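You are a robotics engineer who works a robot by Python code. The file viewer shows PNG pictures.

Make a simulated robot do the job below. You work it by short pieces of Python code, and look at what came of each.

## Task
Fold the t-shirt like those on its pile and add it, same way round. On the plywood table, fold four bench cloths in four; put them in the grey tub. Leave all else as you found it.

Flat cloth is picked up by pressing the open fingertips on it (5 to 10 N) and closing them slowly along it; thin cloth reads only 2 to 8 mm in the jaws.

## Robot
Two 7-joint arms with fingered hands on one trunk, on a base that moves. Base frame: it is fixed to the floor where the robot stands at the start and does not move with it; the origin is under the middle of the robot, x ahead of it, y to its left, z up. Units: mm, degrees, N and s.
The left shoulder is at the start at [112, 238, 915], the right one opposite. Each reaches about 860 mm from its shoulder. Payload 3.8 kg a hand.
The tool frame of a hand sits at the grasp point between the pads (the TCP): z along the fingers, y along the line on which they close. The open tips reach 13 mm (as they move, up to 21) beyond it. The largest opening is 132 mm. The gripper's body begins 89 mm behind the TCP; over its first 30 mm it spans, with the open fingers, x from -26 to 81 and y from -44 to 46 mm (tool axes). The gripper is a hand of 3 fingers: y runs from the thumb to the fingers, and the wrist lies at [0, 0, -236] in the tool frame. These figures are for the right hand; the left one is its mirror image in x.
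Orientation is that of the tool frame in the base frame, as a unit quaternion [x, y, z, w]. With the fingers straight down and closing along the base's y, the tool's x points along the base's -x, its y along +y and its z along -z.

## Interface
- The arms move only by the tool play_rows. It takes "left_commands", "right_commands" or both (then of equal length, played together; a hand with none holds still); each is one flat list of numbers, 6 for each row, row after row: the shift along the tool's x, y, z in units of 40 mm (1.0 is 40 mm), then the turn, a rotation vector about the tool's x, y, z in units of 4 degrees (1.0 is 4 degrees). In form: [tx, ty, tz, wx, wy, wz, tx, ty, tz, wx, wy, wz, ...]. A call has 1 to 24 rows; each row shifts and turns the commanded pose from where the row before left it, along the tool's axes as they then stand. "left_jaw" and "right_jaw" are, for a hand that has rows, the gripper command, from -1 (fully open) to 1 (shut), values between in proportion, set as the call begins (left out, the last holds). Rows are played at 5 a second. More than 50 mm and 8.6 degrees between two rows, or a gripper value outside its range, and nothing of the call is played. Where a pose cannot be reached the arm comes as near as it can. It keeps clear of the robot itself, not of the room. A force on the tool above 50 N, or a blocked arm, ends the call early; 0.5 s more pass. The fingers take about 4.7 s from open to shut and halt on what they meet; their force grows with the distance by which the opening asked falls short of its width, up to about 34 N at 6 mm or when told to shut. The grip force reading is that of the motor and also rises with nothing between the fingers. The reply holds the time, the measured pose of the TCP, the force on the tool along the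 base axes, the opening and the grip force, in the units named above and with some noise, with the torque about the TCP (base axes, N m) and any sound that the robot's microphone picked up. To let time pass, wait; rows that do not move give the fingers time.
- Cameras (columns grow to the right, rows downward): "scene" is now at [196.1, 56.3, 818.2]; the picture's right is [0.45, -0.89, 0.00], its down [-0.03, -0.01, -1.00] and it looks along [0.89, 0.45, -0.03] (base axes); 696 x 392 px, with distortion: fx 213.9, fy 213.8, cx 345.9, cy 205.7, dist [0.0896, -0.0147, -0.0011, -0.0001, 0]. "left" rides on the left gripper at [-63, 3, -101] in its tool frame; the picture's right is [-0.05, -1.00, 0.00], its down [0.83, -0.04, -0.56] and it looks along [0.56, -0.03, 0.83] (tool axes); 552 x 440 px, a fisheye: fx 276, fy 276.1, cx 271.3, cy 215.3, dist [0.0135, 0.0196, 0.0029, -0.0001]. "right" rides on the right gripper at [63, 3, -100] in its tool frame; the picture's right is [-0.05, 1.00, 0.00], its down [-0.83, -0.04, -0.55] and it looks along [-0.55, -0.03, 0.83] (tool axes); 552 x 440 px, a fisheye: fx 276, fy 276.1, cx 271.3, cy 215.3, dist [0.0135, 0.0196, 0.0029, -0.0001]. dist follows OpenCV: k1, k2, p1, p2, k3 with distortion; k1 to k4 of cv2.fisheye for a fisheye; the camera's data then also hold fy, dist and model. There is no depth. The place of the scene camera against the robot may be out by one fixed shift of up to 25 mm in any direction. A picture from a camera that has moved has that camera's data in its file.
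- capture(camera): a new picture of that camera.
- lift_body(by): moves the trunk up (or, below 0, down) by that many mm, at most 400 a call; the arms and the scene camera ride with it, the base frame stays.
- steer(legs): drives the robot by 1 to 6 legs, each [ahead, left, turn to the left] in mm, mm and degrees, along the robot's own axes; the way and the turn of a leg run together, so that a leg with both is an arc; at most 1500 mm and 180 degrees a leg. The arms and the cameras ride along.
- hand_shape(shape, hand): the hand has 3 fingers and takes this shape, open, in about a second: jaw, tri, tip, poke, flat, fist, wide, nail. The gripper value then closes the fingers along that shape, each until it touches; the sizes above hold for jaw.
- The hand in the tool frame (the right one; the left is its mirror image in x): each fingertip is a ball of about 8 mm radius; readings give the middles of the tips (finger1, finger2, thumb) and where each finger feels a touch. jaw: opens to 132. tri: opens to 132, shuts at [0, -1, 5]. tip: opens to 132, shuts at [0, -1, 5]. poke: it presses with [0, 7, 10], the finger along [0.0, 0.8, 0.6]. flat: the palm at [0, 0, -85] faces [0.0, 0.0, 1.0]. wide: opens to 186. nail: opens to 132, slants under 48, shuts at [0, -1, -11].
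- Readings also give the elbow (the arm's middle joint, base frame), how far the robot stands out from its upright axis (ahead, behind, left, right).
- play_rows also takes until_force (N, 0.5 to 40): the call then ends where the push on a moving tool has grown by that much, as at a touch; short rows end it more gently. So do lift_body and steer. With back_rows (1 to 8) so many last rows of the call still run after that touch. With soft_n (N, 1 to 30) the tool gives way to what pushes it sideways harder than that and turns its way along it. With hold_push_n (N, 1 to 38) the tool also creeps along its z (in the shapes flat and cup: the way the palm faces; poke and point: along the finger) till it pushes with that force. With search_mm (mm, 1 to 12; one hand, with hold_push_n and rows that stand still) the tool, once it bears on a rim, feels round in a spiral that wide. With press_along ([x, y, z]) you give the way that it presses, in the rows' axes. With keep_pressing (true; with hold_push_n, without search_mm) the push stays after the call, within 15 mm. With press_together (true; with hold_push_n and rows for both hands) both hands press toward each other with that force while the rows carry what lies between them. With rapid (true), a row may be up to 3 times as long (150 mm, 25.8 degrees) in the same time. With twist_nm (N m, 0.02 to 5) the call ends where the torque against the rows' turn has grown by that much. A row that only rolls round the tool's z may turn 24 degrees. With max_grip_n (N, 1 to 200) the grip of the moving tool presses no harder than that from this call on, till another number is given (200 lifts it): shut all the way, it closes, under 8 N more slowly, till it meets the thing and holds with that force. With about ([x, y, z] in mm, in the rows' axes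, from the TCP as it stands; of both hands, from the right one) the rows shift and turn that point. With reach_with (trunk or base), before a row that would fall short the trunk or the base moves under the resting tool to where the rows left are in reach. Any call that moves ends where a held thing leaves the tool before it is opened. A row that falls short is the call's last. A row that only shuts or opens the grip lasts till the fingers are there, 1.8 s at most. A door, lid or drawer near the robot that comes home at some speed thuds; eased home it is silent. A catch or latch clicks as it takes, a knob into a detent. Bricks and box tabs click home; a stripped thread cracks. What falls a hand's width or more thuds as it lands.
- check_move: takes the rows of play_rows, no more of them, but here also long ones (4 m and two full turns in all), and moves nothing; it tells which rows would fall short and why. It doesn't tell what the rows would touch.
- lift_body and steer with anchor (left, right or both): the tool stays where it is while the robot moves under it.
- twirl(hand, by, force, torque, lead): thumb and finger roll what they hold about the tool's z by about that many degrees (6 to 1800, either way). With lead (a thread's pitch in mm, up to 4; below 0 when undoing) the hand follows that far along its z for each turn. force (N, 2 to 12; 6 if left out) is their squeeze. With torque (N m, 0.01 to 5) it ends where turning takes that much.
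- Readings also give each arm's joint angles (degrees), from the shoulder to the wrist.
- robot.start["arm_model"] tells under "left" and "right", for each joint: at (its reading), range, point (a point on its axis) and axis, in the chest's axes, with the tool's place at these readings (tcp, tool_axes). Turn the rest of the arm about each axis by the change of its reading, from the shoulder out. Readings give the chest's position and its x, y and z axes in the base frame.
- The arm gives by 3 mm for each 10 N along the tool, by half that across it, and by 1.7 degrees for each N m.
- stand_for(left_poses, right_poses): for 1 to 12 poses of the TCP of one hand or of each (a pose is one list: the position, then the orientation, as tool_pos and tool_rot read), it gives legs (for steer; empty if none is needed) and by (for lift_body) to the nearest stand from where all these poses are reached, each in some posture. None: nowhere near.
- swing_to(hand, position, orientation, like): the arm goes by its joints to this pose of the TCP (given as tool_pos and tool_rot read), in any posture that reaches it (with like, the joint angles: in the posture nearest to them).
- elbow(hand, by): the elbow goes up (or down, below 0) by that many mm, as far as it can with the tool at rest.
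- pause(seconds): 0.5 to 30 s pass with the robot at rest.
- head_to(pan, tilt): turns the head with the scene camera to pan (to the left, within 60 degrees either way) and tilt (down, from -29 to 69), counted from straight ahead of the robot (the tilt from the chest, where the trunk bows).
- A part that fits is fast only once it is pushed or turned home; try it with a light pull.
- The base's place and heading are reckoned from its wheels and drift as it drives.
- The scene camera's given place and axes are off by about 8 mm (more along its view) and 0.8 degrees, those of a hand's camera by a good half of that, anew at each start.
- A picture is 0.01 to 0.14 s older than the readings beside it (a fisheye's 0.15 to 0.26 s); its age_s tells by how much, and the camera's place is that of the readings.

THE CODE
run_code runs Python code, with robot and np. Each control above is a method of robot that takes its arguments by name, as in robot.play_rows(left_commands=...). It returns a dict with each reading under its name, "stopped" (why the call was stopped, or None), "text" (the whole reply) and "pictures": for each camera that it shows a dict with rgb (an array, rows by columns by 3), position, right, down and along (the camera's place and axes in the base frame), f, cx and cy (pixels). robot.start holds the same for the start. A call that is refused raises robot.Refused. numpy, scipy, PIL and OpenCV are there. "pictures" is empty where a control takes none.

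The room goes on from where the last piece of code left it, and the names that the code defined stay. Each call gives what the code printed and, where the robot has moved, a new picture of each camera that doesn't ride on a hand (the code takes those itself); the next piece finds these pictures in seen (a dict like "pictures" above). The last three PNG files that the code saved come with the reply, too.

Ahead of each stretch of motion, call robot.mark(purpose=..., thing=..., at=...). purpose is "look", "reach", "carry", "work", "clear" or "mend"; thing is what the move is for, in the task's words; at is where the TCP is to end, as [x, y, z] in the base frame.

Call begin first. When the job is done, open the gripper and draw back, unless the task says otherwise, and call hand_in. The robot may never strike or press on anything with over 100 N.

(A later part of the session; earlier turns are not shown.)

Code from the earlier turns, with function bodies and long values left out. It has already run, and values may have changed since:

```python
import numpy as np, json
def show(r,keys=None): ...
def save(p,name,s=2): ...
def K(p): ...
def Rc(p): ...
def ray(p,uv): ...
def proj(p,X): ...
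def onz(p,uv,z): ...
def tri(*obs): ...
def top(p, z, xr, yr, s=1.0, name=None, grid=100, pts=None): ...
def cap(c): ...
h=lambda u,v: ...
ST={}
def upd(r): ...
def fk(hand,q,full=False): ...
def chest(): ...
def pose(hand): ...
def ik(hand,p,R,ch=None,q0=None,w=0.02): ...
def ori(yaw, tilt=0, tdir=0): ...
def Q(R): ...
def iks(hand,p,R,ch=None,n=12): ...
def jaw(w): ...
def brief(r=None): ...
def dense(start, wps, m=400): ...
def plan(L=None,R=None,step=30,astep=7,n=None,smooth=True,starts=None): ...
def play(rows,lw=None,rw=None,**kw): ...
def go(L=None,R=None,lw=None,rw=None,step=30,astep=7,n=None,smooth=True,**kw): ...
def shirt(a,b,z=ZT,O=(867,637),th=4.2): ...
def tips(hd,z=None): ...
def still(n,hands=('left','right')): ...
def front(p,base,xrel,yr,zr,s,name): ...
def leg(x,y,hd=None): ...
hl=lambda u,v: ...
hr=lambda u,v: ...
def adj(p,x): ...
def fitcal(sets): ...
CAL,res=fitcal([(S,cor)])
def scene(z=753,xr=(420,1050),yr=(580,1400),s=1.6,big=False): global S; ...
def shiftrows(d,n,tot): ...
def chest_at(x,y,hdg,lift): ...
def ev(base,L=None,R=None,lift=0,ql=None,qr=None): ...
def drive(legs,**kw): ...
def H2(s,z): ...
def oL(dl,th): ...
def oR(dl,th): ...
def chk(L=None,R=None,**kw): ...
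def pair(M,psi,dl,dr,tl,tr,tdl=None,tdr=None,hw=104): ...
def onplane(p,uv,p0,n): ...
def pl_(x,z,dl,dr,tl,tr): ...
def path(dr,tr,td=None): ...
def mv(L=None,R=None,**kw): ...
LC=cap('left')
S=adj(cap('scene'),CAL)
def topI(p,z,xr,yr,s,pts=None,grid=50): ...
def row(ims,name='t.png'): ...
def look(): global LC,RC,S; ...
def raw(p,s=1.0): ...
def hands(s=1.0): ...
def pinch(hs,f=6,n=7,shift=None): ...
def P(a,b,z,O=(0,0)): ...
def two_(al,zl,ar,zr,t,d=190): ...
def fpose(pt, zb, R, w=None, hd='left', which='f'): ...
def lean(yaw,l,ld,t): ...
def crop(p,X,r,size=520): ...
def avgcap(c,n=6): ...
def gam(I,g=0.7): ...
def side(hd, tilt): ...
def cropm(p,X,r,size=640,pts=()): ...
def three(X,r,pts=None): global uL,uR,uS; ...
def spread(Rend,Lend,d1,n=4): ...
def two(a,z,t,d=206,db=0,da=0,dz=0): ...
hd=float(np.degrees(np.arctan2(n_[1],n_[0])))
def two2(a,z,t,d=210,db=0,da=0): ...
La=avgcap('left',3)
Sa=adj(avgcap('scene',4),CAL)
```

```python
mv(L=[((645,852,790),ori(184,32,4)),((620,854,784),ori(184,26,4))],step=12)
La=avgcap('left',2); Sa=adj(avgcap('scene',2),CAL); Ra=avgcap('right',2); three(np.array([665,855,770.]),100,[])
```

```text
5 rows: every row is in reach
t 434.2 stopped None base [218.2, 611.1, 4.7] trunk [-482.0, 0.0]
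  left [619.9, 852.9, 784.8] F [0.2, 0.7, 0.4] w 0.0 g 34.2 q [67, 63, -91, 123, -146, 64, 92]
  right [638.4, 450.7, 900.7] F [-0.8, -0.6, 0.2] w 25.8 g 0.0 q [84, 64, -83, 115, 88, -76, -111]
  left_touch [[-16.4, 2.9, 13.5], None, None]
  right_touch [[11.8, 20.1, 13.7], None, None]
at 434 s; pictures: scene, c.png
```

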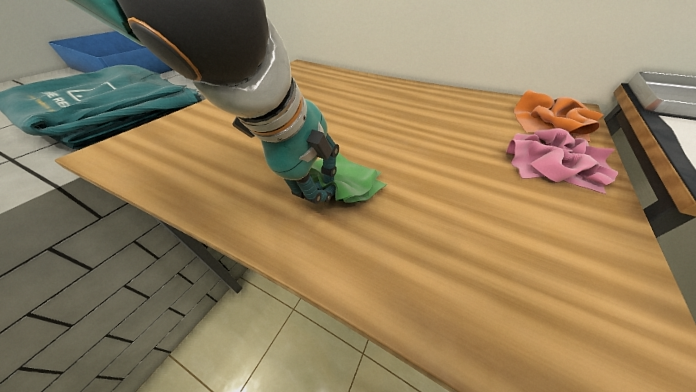

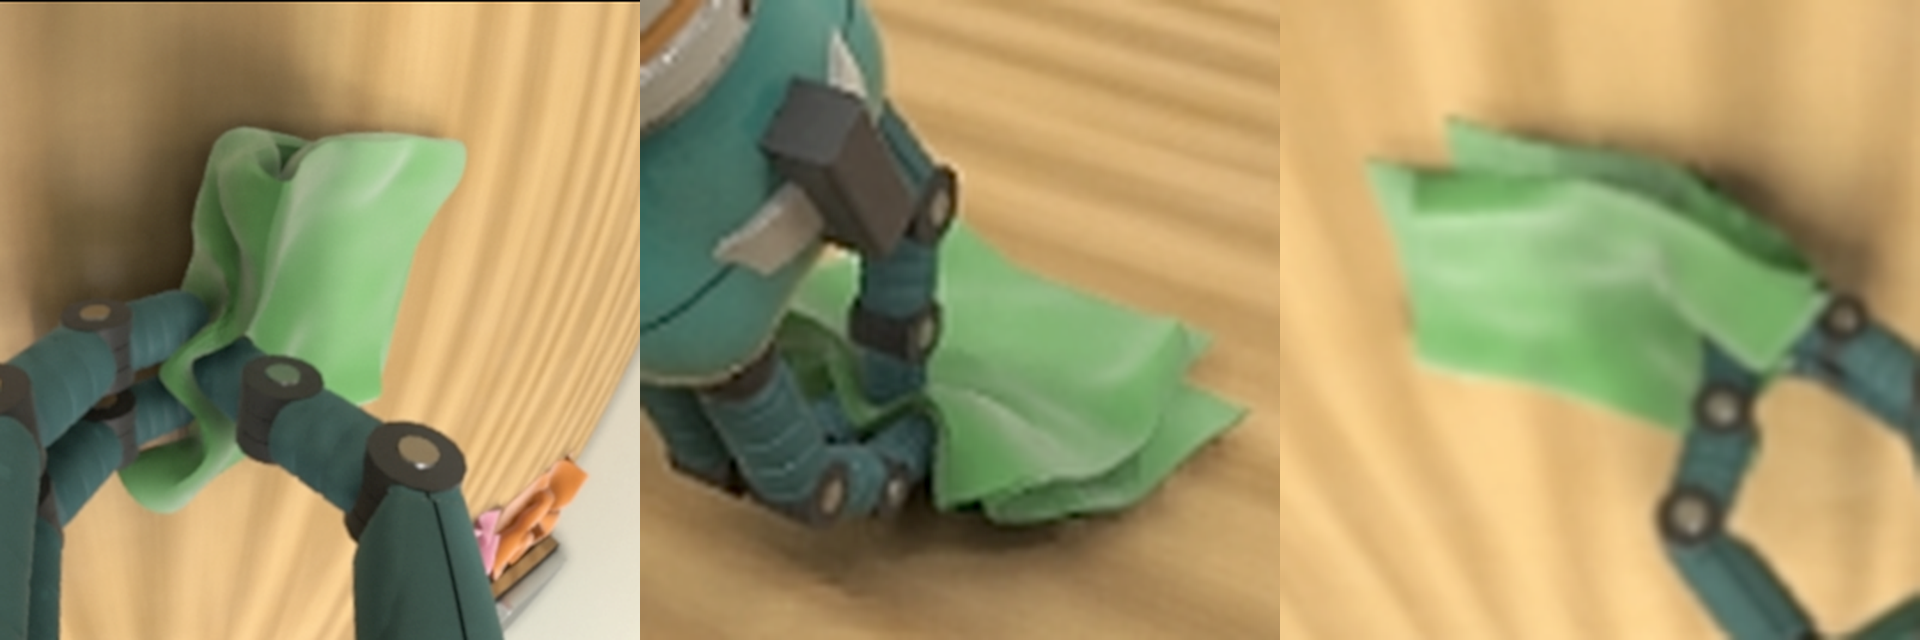

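```python
robot.mark(purpose='clear',thing='green bench cloth: let the fold settle',at=[612,853,830])
play(shiftrows({'left':[-8,0,8]},5,6),lw=40)
mv(L=[((603,853,815),ori(184,15,4)),((610,853,835),ori(184))],lw=28,step=20)
La=avgcap('left',2); Sa=adj(avgcap('scene',2),CAL); Ra=avgcap('right',2); three(np.array([665,855,760.]),110,[])
row([topI(La,755,(560,790),(740,980),2.5,pts=tips('left')),topI(Sa,755,(560,790),(740,980),2.5)],'t.png')
```

```text
4 rows: every row is in reach
t 436.9 stopped None base [218.2, 611.0, 4.7] trunk [-482.0, 0.0]
  left [610.8, 852.6, 834.6] F [0.1, 0.7, 0.3] w 27.0 g 0.0 q [79, 62, -88, 110, -98, 69, 65]
  right [638.4, 450.7, 900.5] F [-0.6, -0.7, 0.2] w 25.8 g 0.1 q [84, 64, -83, 115, 88, -76, -111]
  left_touch [[-16.4, 2.9, 13.5], None, None]
  right_touch [[11.8, 20.1, 13.7], None, None]
at 437 s; pictures: scene, c.png, t.png
```

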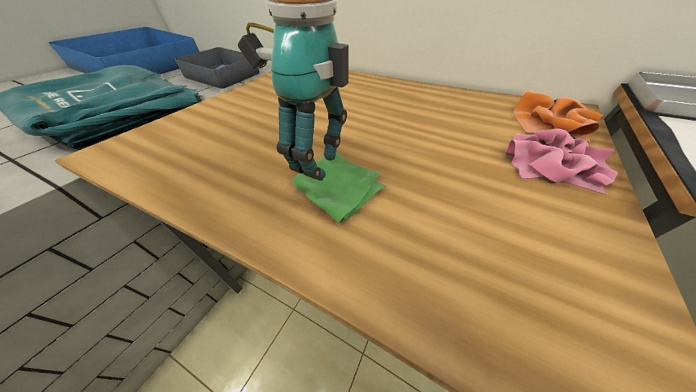

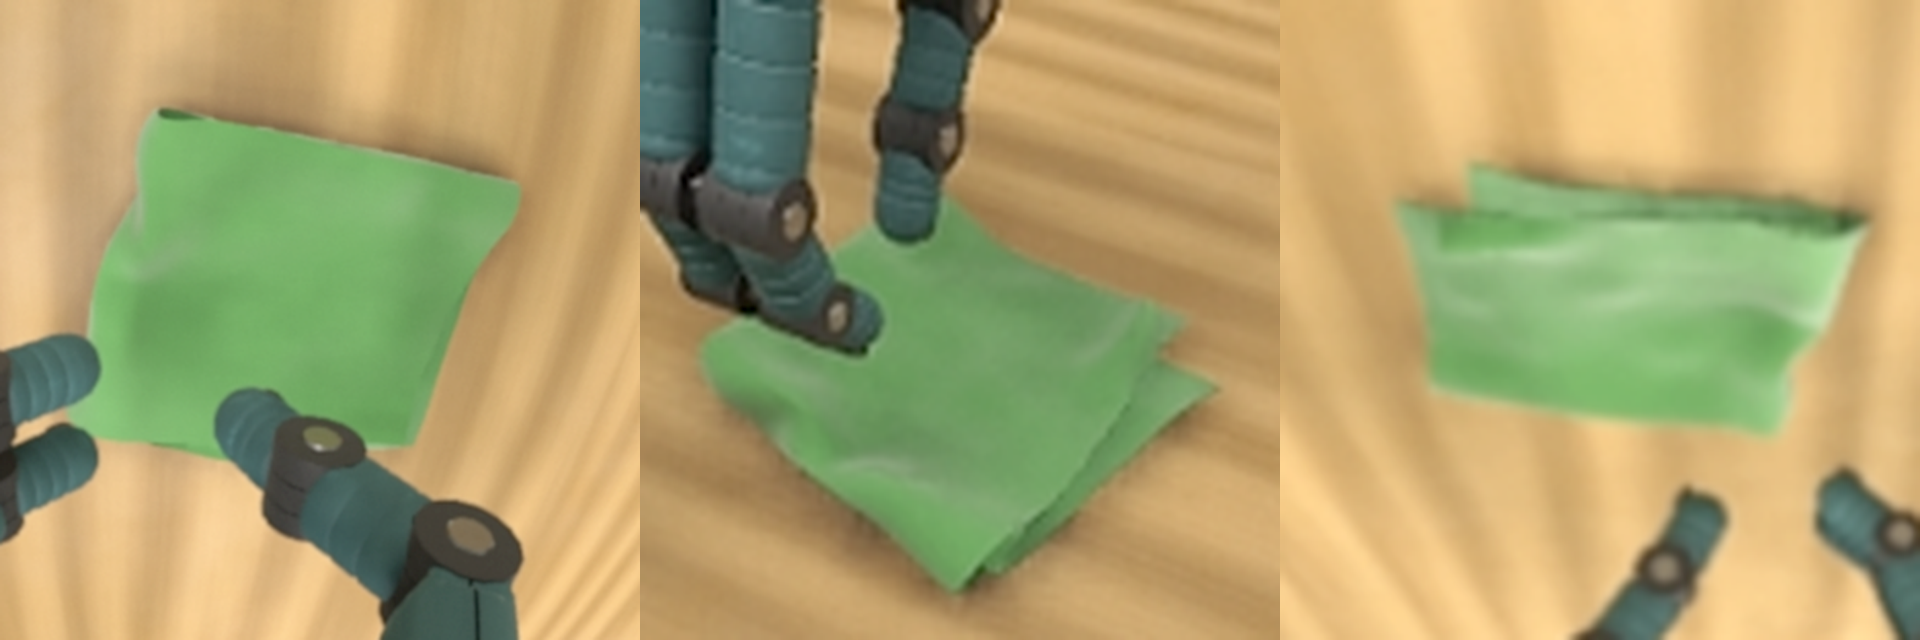

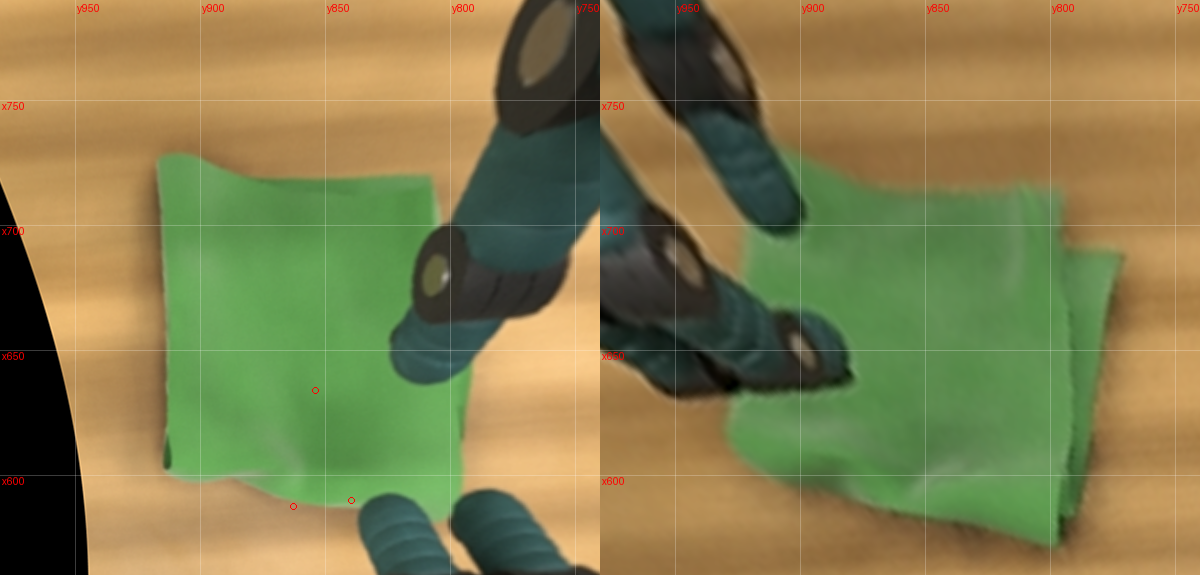

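```python
robot.mark(purpose='reach',thing='folded green bench cloth',at=[606,853,765])
go(L=[((606,853,769),ori(182))],step=20); brief()
pinch(('left',),f=7,n=7)
robot.mark(purpose='carry',thing='green bench cloth to the grey tub',at=[950,1621,752])
mv(L=[((625,856,815),ori(182,5,4)),((690,875,905),ori(184,28,8))],step=22)
La=avgcap('left',2); Sa=adj(avgcap('scene',2),CAL); Ra=avgcap('right',2); three(np.array([695,875,850.]),110,[])
```

```text
t 438.7 stopped None base [218.2, 611.1, 4.7] trunk [-482.0, 0.0]
  left [605.5, 854.3, 769.3] F [0.2, 0.9, 0.5] w 27.5 g 0.0 q [73, 58, -91, 105, -105, 64, 64]
  right [638.4, 450.6, 900.8] F [-0.7, -0.6, 0.2] w 25.8 g 0.1 q [84, 64, -83, 115, 88, -76, -111]
  left_touch [[-16.4, 2.9, 13.5], None, None]
  right_touch [[11.8, 20.1, 13.7], None, None]
touch [('left', 763.1, 7.6)]
t 443.1 stopped None base [218.2, 611.0, 4.7] trunk [-482.0, 0.0]
  left [606.2, 853.7, 763.0] F [-0.7, 1.5, 6.8] w 3.6 g 34.2 q [72, 57, -91, 104, -105, 63, 64]
  right [638.1, 450.5, 900.8] F [-0.7, -0.3, 0.1] w 25.8 g 0.2 q [84, 64, -83, 115, 88, -76, -111]
  left_touch [[-16.4, 2.9, 13.5], None, None]
  right_touch [[11.8, 20.1, 13.7], None, None]
8 rows: every row is in reach
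t 445.8 stopped None base [218.2, 611.0, 4.7] trunk [-482.0, 0.0]
  left [689.6, 874.6, 900.4] F [0.4, 0.8, 0.1] w 3.5 g 33.9 q [81, 68, -85, 120, -126, 66, 79]
  right [638.6, 450.3, 902.2] F [-0.9, -0.7, 0.3] w 25.8 g 0.1 q [84, 64, -82, 115, 88, -76, -111]
  left_touch [[-16.4, 2.9, 13.5], None, None]
  right_touch [[11.8, 20.1, 13.7], None, None]
at 446 s; pictures: scene, c.png
```

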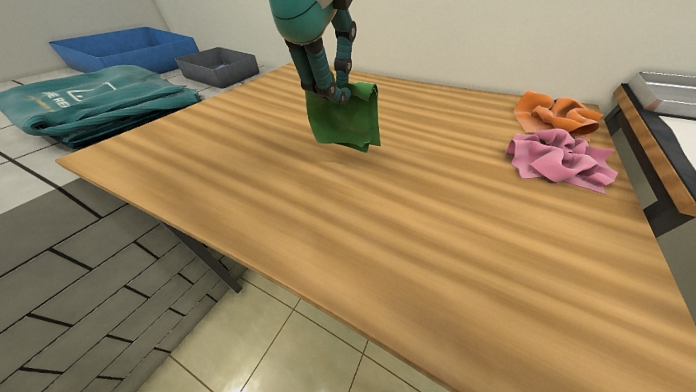

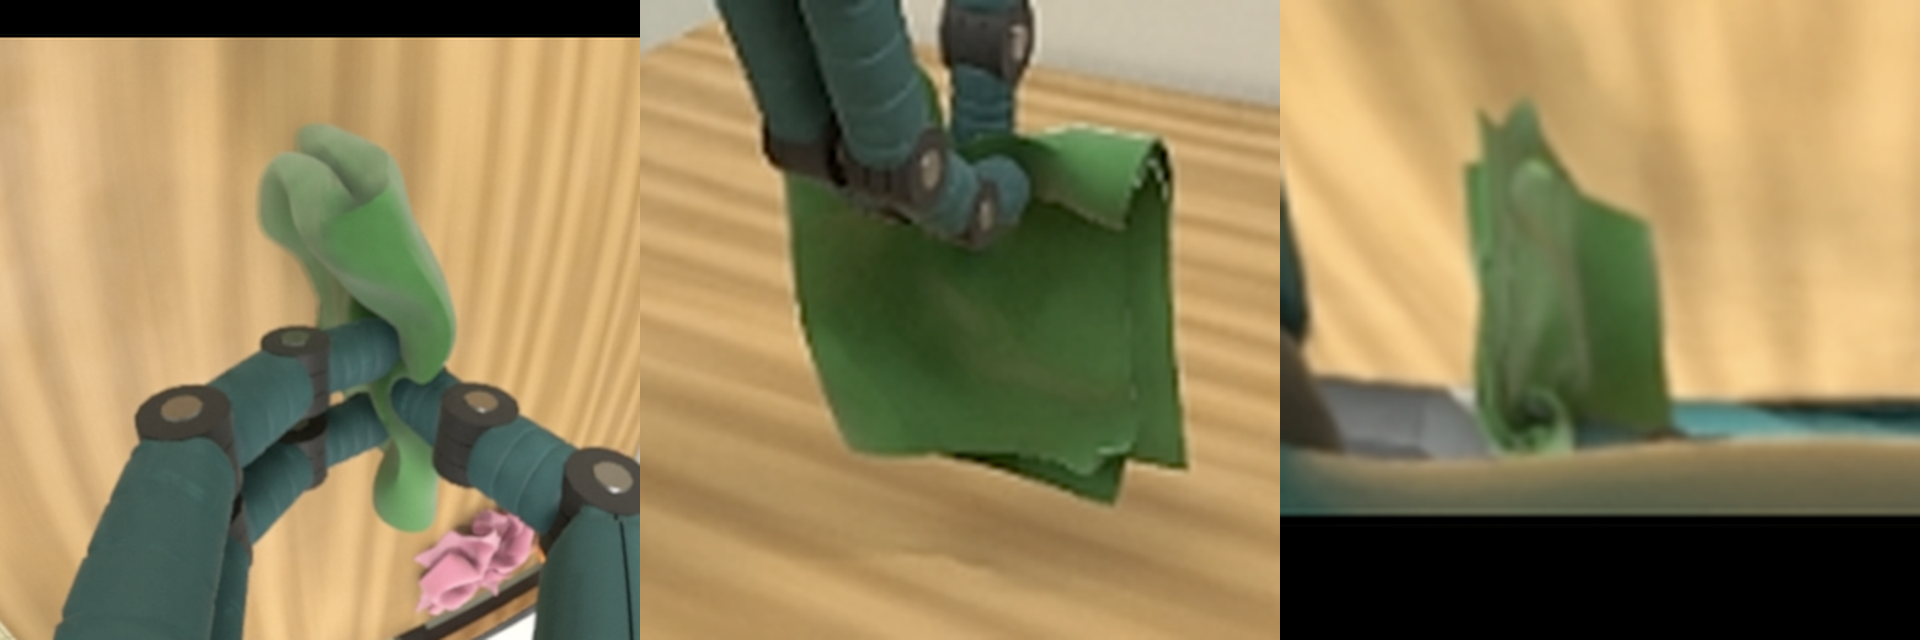

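```python
drive([leg(308,1030,3.5)])
r=upd(robot.lift_body(by=-80,anchor='both')); brief()
r=upd(robot.head_to(pan=35,tilt=22))
mv(L=[((890,1450,920),ori(187,38,15)),((1012,1622,880),ori(186,45,16))],step=35)
look(); row([raw(LC,1.5),crop(S,(1000,1620,790),200,660)],'h.png'); row([topI(LC,747,(850,1150),(1480,1800),1.8),topI(LC,700,(850,1150),(1480,1800),1.8)],'t.png')
```

```text
t 450.4 stopped None base [304.6, 1046.0, 4.7] trunk [-482.0, 0.0]
  left [772.6, 1309.0, 900.7] F [0.4, 0.8, 0.1] w 3.5 g 34.6 q [81, 68, -85, 120, -126, 66, 79]
  right [720.4, 884.1, 902.2] F [-0.5, -0.4, 0.2] w 25.8 g 0.1 q [84, 64, -82, 115, 88, -76, -111]
  left_touch [[-16.4, 2.9, 13.5], None, None]
  right_touch [[11.8, 20.1, 13.7], None, None]
t 452.6 stopped None base [304.6, 1045.7, 4.7] trunk [-402.0, 80.0]
  left [773.0, 1308.2, 901.9] F [0.4, 1.0, 0.1] w 3.5 g 34.3 q [98, 82, -73, 134, -116, 77, 79]
  right [720.5, 883.3, 903.5] F [-0.8, -0.7, -0.1] w 25.8 g 0.1 q [102, 77, -70, 128, 96, -87, -105]
  left_touch [[-16.4, 2.9, 13.5], None, None]
  right_touch [[11.8, 20.1, 13.7], None, None]
12 rows: every row is in reach
t 457.6 stopped None base [304.6, 1045.7, 4.7] trunk [-402.0, 80.0]
  left [1012.6, 1622.0, 882.4] F [0.4, 0.7, 0.7] w 3.5 g 34.2 q [89, 74, -72, 59, -102, 37, 17]
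  right [720.6, 883.5, 902.5] F [-1.2, -0.3, -0.1] w 25.8 g 0.2 q [102, 77, -70, 128, 97, -87, -105]
  left_touch [[-16.4, 2.9, 13.5], None, None]
  right_touch [[11.8, 20.1, 13.7], None, None]
at 459 s; pictures: scene, h.png, t.png
```

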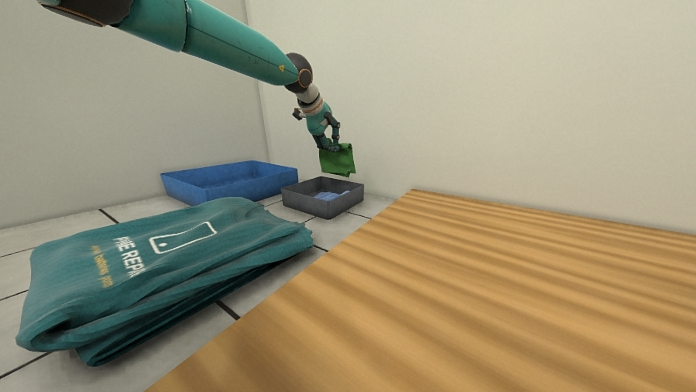

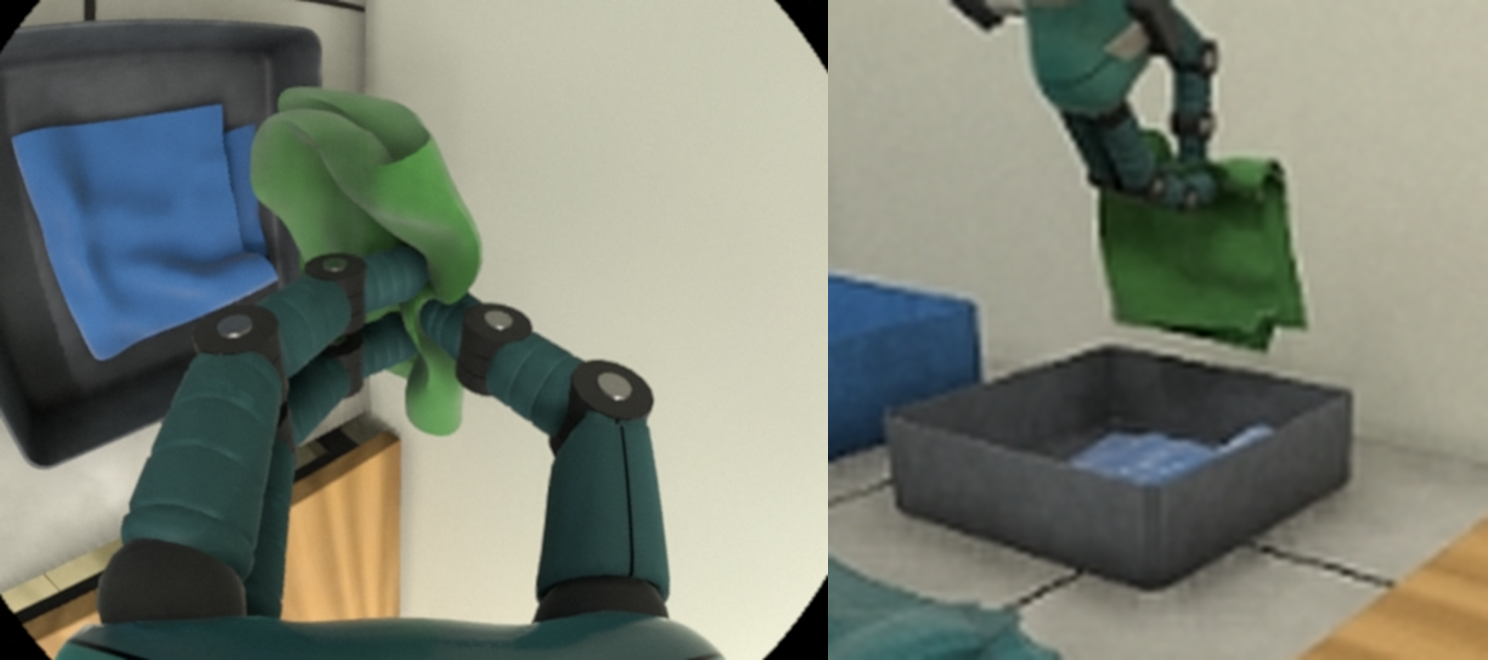

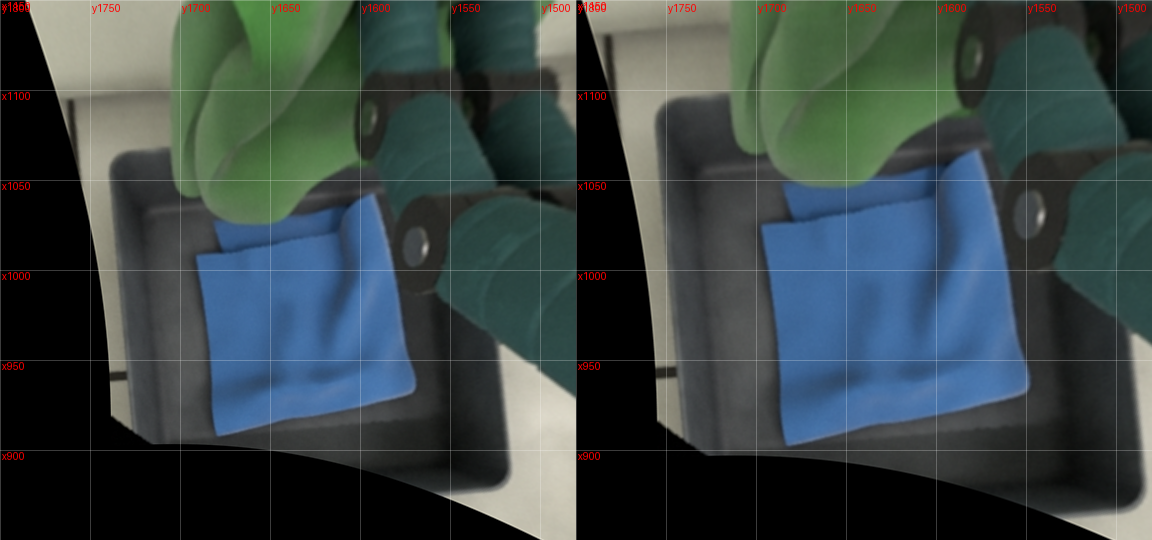

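```python
mv(L=[((1028,1627,828),ori(186,50,14)),((997,1626,795),ori(185,46,10)),((968,1624,772),ori(185,40,9)),((943,1622,754),ori(185,30,8))],step=14,astep=4)
look(); row([raw(LC,1.5),crop(S,(1000,1620,760),200,660)],'h.png')
```

```text
13 rows: every row is in reach
t 461.7 stopped None base [304.6, 1045.7, 4.7] trunk [-402.0, 80.0]
  left [943.3, 1622.2, 754.0] F [0.4, 0.8, 0.6] w 3.5 g 33.8 q [79, 71, -72, 53, -84, 41, 0]
  right [720.5, 883.5, 902.5] F [-0.5, -0.5, 0.3] w 25.8 g 0.1 q [102, 77, -70, 128, 97, -87, -105]
  left_touch [[-16.4, 2.9, 13.5], None, None]
  right_touch [[11.8, 20.1, 13.7], None, None]
at 462 s; pictures: scene, h.png
```

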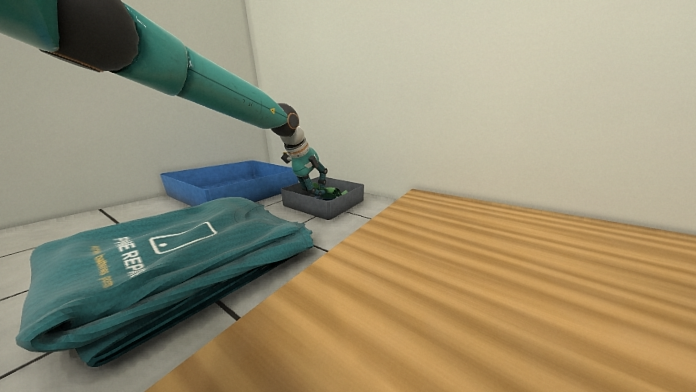

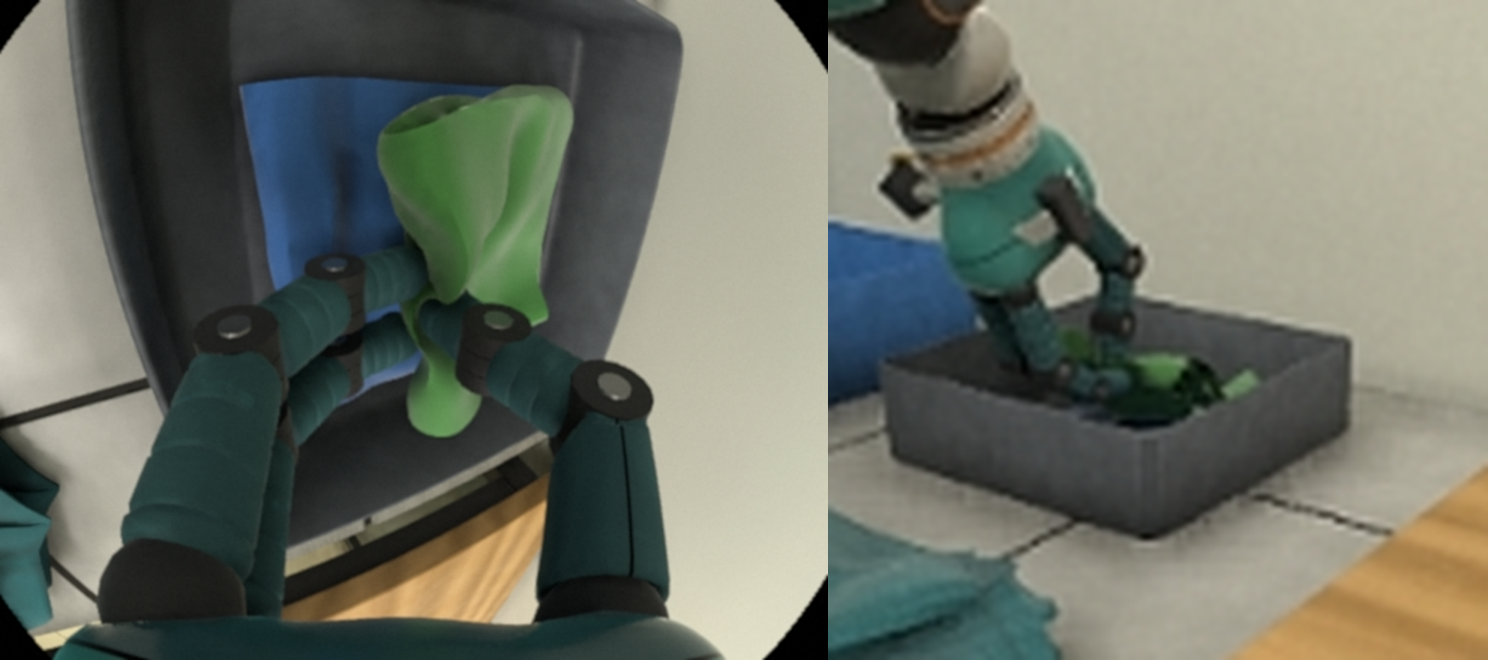

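```python
robot.mark(purpose='clear',thing='green bench cloth',at=[925,1600,880])
play(still(5,('left',)),lw=32)
mv(L=[((938,1620,800),ori(185,25,8)),((925,1600,880),ori(185,20,8))],step=25)
look(); row([raw(LC,1.5),topI(LC,712,(850,1150),(1480,1800),2.2)],'h.png')
```

```text
6 rows: every row is in reach
t 465.0 stopped None base [304.6, 1045.6, 4.7] trunk [-402.0, 80.0]
  left [923.6, 1599.3, 880.1] F [0.4, 0.9, 0.7] w 32.2 g 0.0 q [93, 78, -72, 60, -86, 65, 4]
  right [720.6, 883.4, 902.0] F [-0.7, -0.7, 0.4] w 25.8 g 0.1 q [102, 77, -70, 128, 97, -87, -105]
  left_touch [[-16.4, 2.9, 13.5], None, None]
  right_touch [[11.8, 20.1, 13.7], None, None]
at 465 s; pictures: scene, h.png
```

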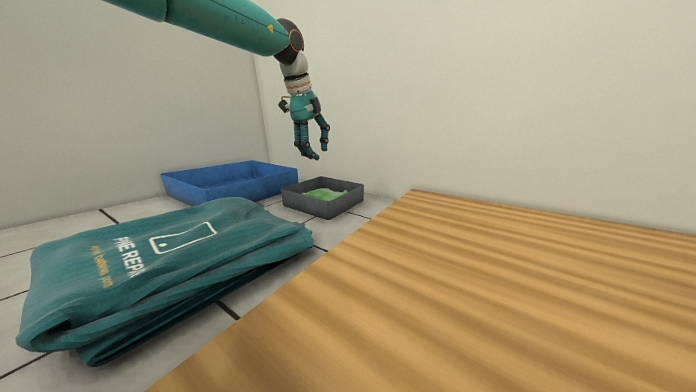

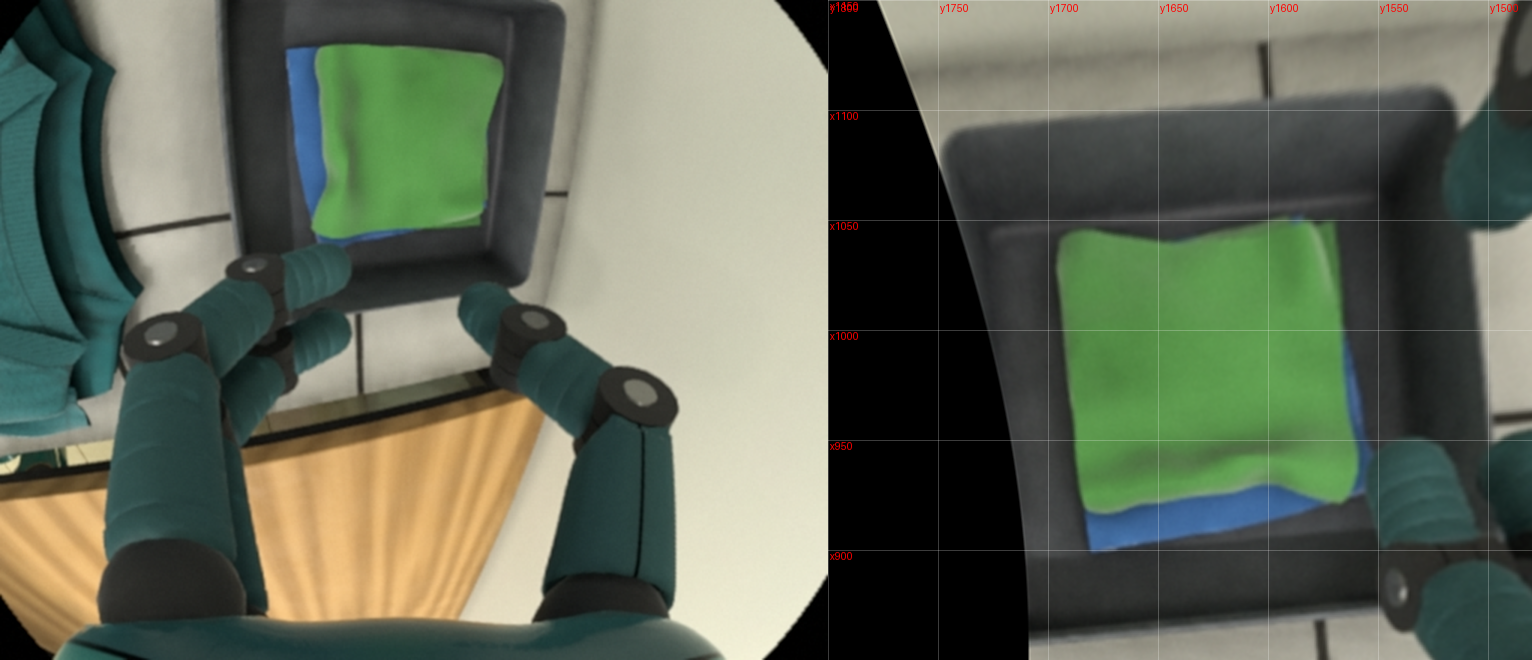

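```python
robot.mark(purpose='reach',thing='pink bench cloth',at=[850,590,800])
mv(L=[((850,1400,900),ori(185,10,8)),((790,1190,880),ori(184))],R=[((760,890,892),ori(184)),((800,895,880),ori(184))],lw=26,step=42)
drive([leg(272,570,4)])
r=upd(robot.head_to(pan=-8,tilt=22))
La=avgcap('left',3); Sa=adj(avgcap('scene',4),CAL); Ra=avgcap('right',3); three(np.array([930,530,765.]),125,[])
row([topI(p,755,(800,1080),(400,660),2.4) for p in (La,Sa,Ra)],'t.png')
```

```text
11 rows: every row is in reach
t 467.8 stopped None base [304.6, 1045.7, 4.7] trunk [-402.0, 80.0]
  left [791.3, 1190.4, 879.7] F [0.1, 0.8, 0.3] w 25.8 g 0.1 q [108, 55, -77, 102, -86, 86, 70]
  right [799.5, 895.4, 880.4] F [-0.4, -0.1, 0.7] w 25.8 g 0.0 q [102, 68, -72, 109, 94, -87, -116]
  left_touch [[-16.4, 2.9, 13.5], None, None]
  right_touch [[11.8, 20.1, 13.7], None, None]
t 472.5 stopped None base [267.3, 565.6, 3.9] trunk [-402.0, 80.0]
  left [757.3, 704.8, 880.0] F [0.3, 0.8, 0.4] w 25.8 g 0.0 q [108, 55, -77, 102, -86, 86, 70]
  right [763.1, 409.4, 880.1] F [-0.6, -0.3, 0.5] w 25.8 g 0.2 q [102, 68, -72, 109, 94, -87, -116]
  left_touch [[-16.4, 2.9, 13.5], None, None]
  right_touch [[11.8, 20.1, 13.7], None, None]
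at 474 s; pictures: scene, c.png, t.png
```

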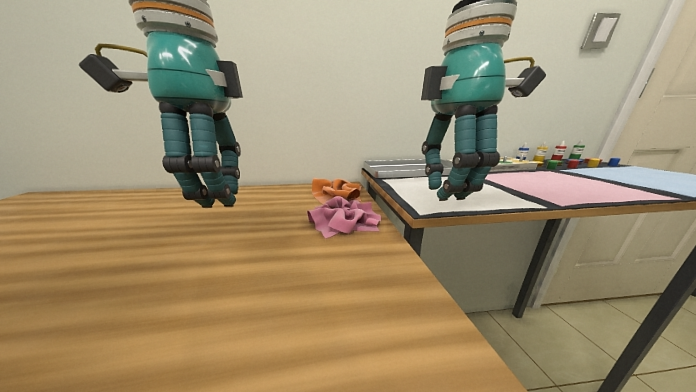

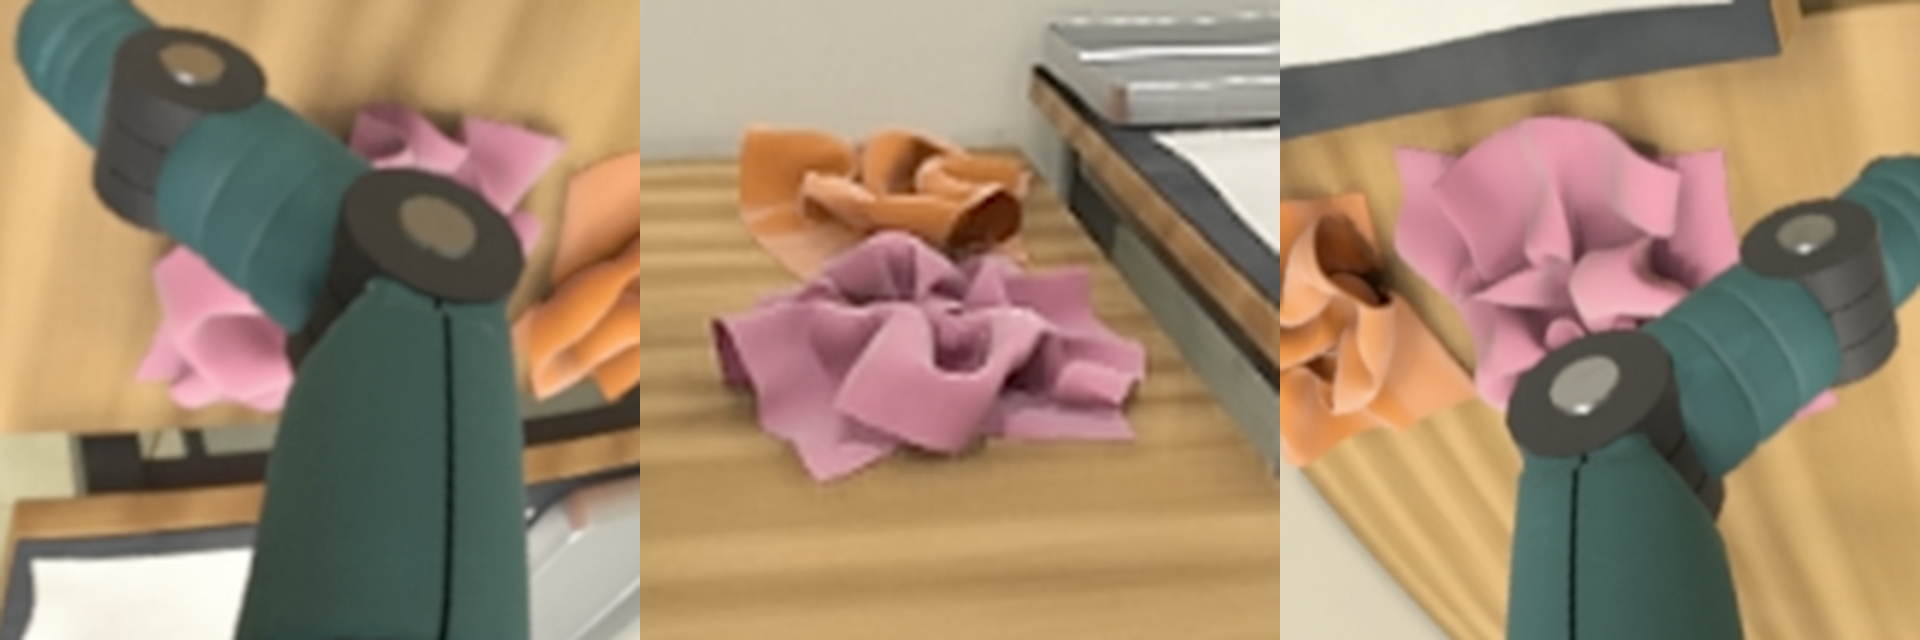

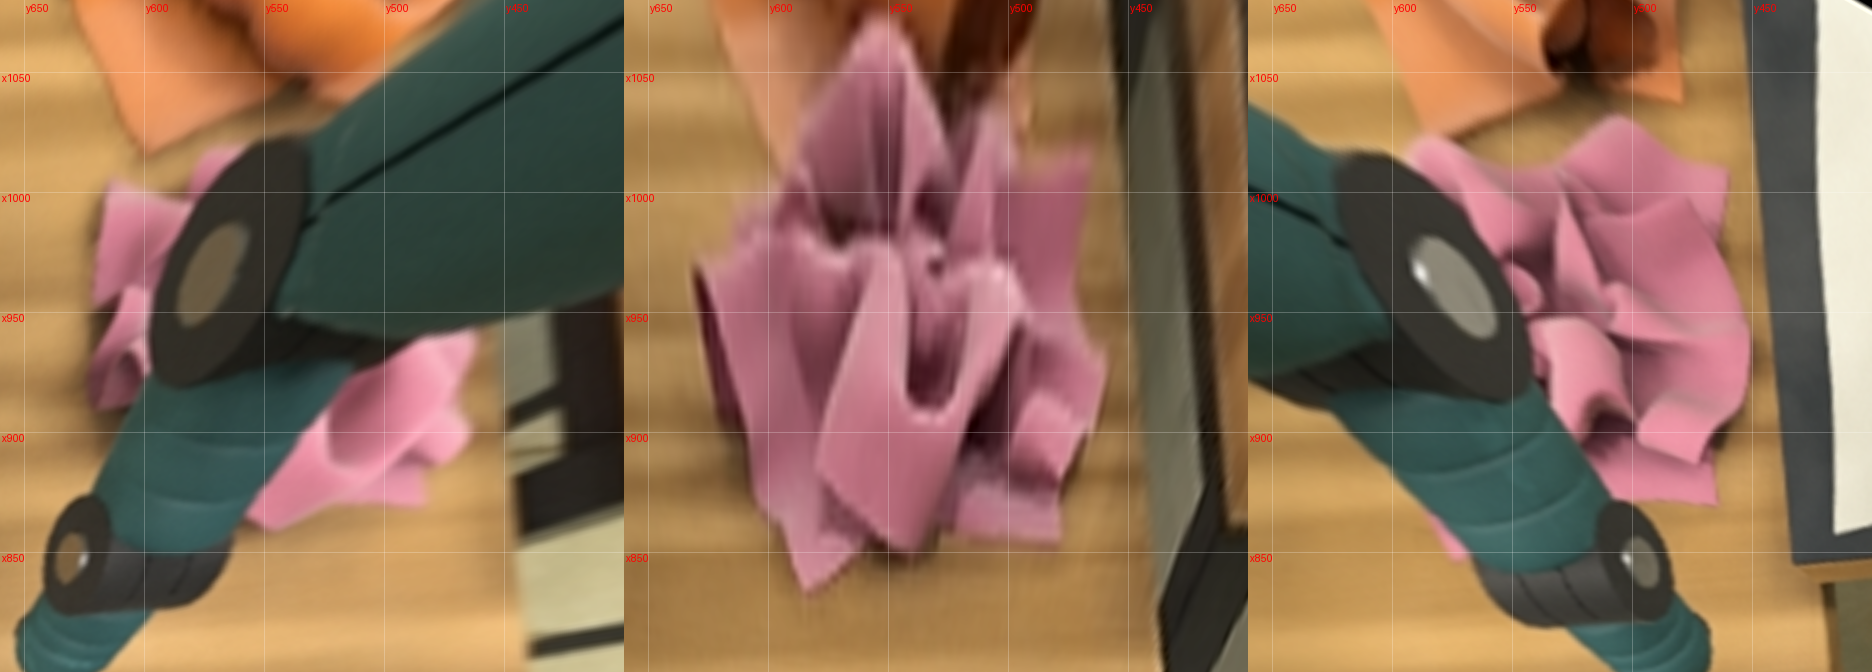

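```python
b=tuple(ST['robot x, y, heading'])
Lp=(np.array([848,600,815.]),ori(184,8,274)); Rp=(np.array([868,478,815.]),ori(190,8,94))
ev(b,L=Lp,R=Rp,lift=-80,ql=ST['left_joint angles'],qr=ST['right_joint angles'])
ev(b,R=((855,583,764),ori(184,0,0)),lift=-80,qr=ST['right_joint angles'])
mv(L=[((815,640,860),ori(184,5,274)),Lp],R=[((830,460,865),ori(188,5,94)),Rp],step=25)
La=avgcap('left',3); Sa=adj(avgcap('scene',4),CAL); Ra=avgcap('right',3)
row([cropm(La,(860,585,755),55)[0],cropm(Sa,(870,530,765),90)[0],cropm(Ra,(885,480,755),55)[0]],'c.png')
row([topI(La,751,(810,950),(520,660),4.4,pts=tips('left'),grid=25),topI(Ra,751,(810,950),(420,560),4.4,pts=tips('right'),grid=25)],'t.png')
```

```text
(267.3, 565.7, 3.9) -80:  l wrist[582, 28] [105, 32, -77, 66, -88, 77, 56] e0.0 r wrist[593, -161] [99, 49, -73, 75, 92, -78, -139] e0.0
(267.3, 565.7, 3.9) -80:  r wrist[588, -23] [102, 28, -79, 60, 86, -79, -126] e0.0
7 rows: every row is in reach
t 475.9 stopped None base [267.3, 565.7, 3.9] trunk [-402.0, 80.0]
  left [847.5, 600.0, 815.6] F [0.2, 0.9, 0.1] w 25.8 g 0.0 q [105, 32, -77, 68, -88, 78, 58]
  right [868.1, 478.4, 814.9] F [-1.2, -0.5, 0.1] w 25.8 g 0.0 q [98, 50, -73, 77, 92, -78, -138]
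  left_touch [[-16.4, 2.9, 13.5], None, None]
  right_touch [[11.8, 20.1, 13.7], None, None]
at 476 s; pictures: scene, c.png, t.png
```

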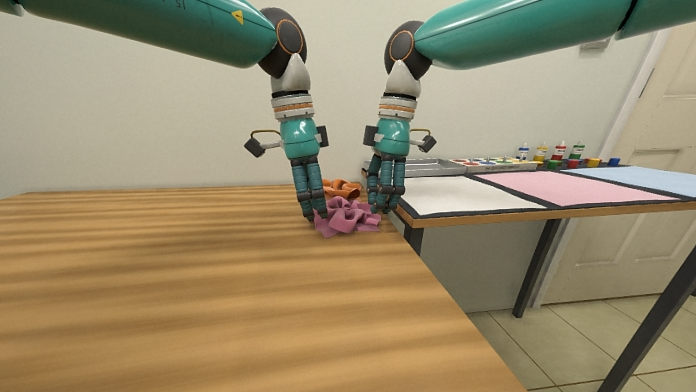

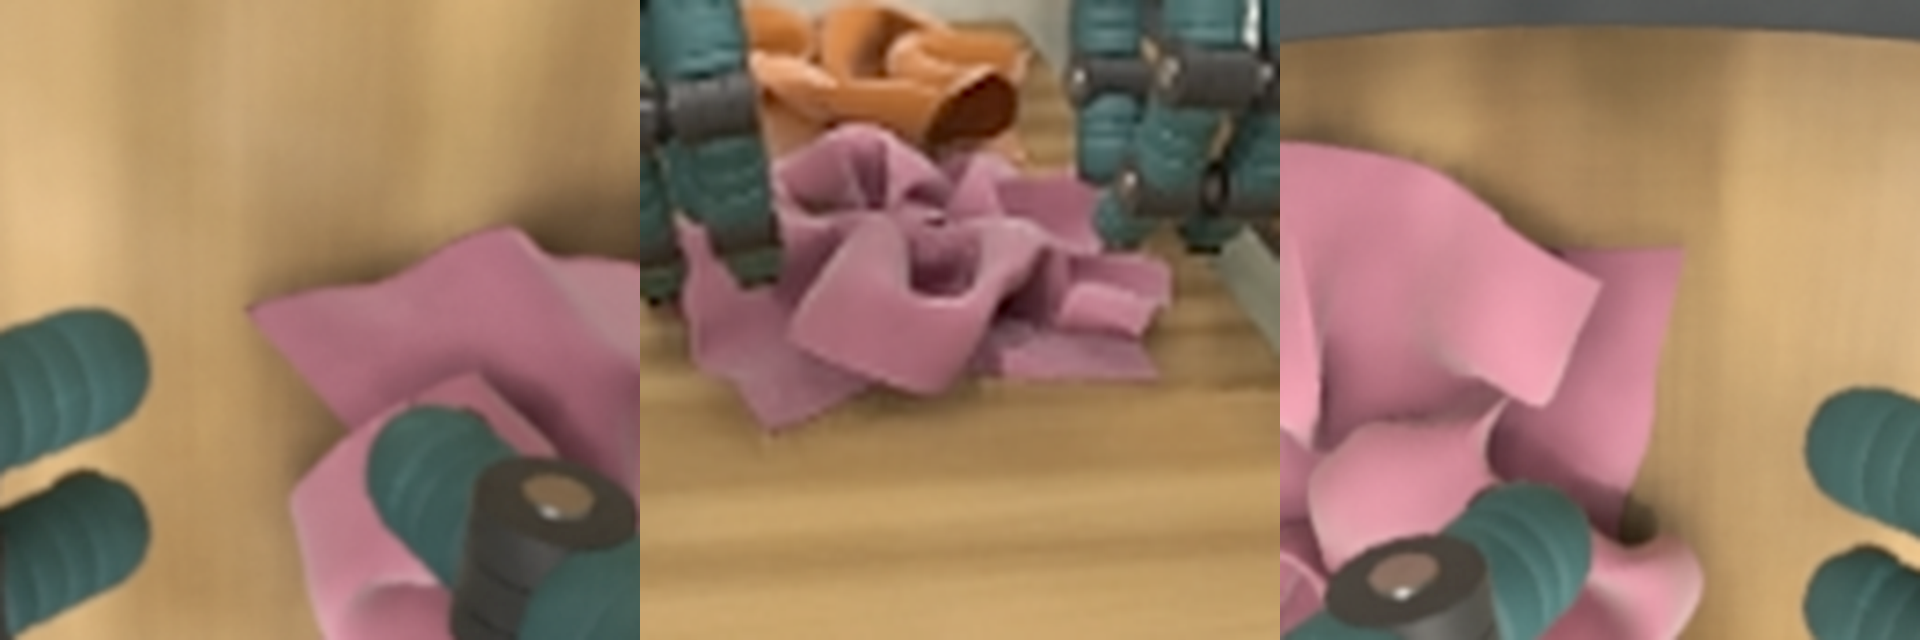

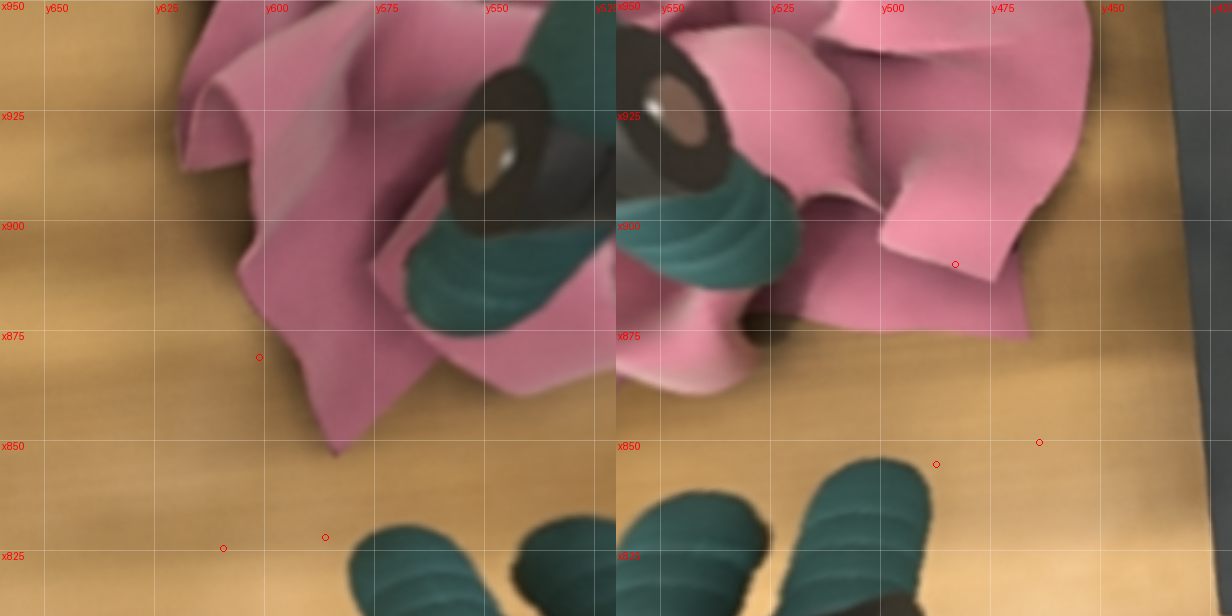

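```python
_,fL=cropm(La,(860,585,755),55); _,fS=cropm(Sa,(870,530,765),90); _,fR=cropm(Ra,(885,480,755),55)
print('tip',tri(fL(247,308),fS(772-640,432)))
print('over1',tri(fL(478,373),fS(790-640,333)))
print('over2',tri(fL(292,495),fS(932-640,392)))
print('edge',tri(fL(517,228),fS(693-640,360)))
print('NR',tri(fR(1686-1280,248),fS(1160-640,377)))
print('tongue',tri(fR(1602-1280,283),fS(1140-640,337)),tri(fR(1545-1280,403),fS(1060-640,320)))
```

```text
tip (array([846.4, 583.3, 747.8]), [array([-0.3, -1.6]), array([ 0.4, -0.3])])
over1 (array([888.5, 579.2, 755.3]), [array([-0.1, -0.3]), array([ 0.1, -0.1])])
over2 (array([860.8, 540.4, 749.1]), [array([0.1, 0.5]), array([-0.1,  0.1])])
edge (array([889.7, 606.5, 747.9]), [array([-0.5, -2.6]), array([ 0.6, -0.5])])
NR (array([873.2, 471.1, 743.7]), [array([-1.6,  2.8]), array([0.9, 0.5])])
tongue (array([886.5, 475.5, 750.5]), [array([-0.8,  1.5]), array([0.4, 0.3])]) (array([894.8, 498.6, 753. ]), [array([-0.3,  0.6]), array([0.1, 0.1])])
at 476 s; pictures: none, as the robot has not moved
```

```python
robot.mark(purpose='reach',thing='pink bench cloth, near left corner',at=[867,587,764])
Rg=ori(188,0,0)
mv(L=[((864,589,785),ori(187,3,274)),((867,587.5,768),Rg)],R=[((835,445,850),ori(188,5,94)),((770,400,880),ori(184))],step=22)
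robot.mark(purpose='work',thing='pink bench cloth: pinch the corner',at=[867,587,764])
pinch(('left',),f=6)
La=avgcap('left',2); Sa=adj(avgcap('scene',2),CAL); Ra=avgcap('right',2); three(np.array([870,585,765.]),70,[])
```

```text
7 rows: every row is in reach
t 477.8 stopped None base [267.3, 565.6, 3.9] trunk [-402.0, 80.0]
  left [867.2, 586.8, 767.1] F [0.4, 0.7, 0.4] w 25.8 g 0.0 q [106, 20, -81, 49, -91, 79, 56]
  right [770.4, 398.7, 880.3] F [-0.8, -0.9, 0.4] w 25.8 g 0.1 q [101, 70, -72, 108, 93, -86, -118]
  left_touch [[-16.4, 2.9, 13.5], None, None]
  right_touch [[11.8, 20.1, 13.7], None, None]
touch [('left', 763.1, 6.4)]
t 482.1 stopped None base [267.3, 565.7, 3.9] trunk [-402.0, 80.0]
  left [868.1, 586.9, 763.3] F [1.3, 1.3, 6.0] w 0.0 g 34.0 q [105, 19, -82, 49, -92, 78, 56]
  right [770.0, 399.5, 880.3] F [-0.3, -1.0, 0.3] w 25.8 g 0.2 q [101, 70, -72, 108, 94, -87, -118]
  left_touch [[-16.4, 20.1, 14.1], [7.1, 19.3, 15.4], None]
  right_touch [[11.8, 20.1, 13.7], None, None]
at 482 s; pictures: scene, c.png
```

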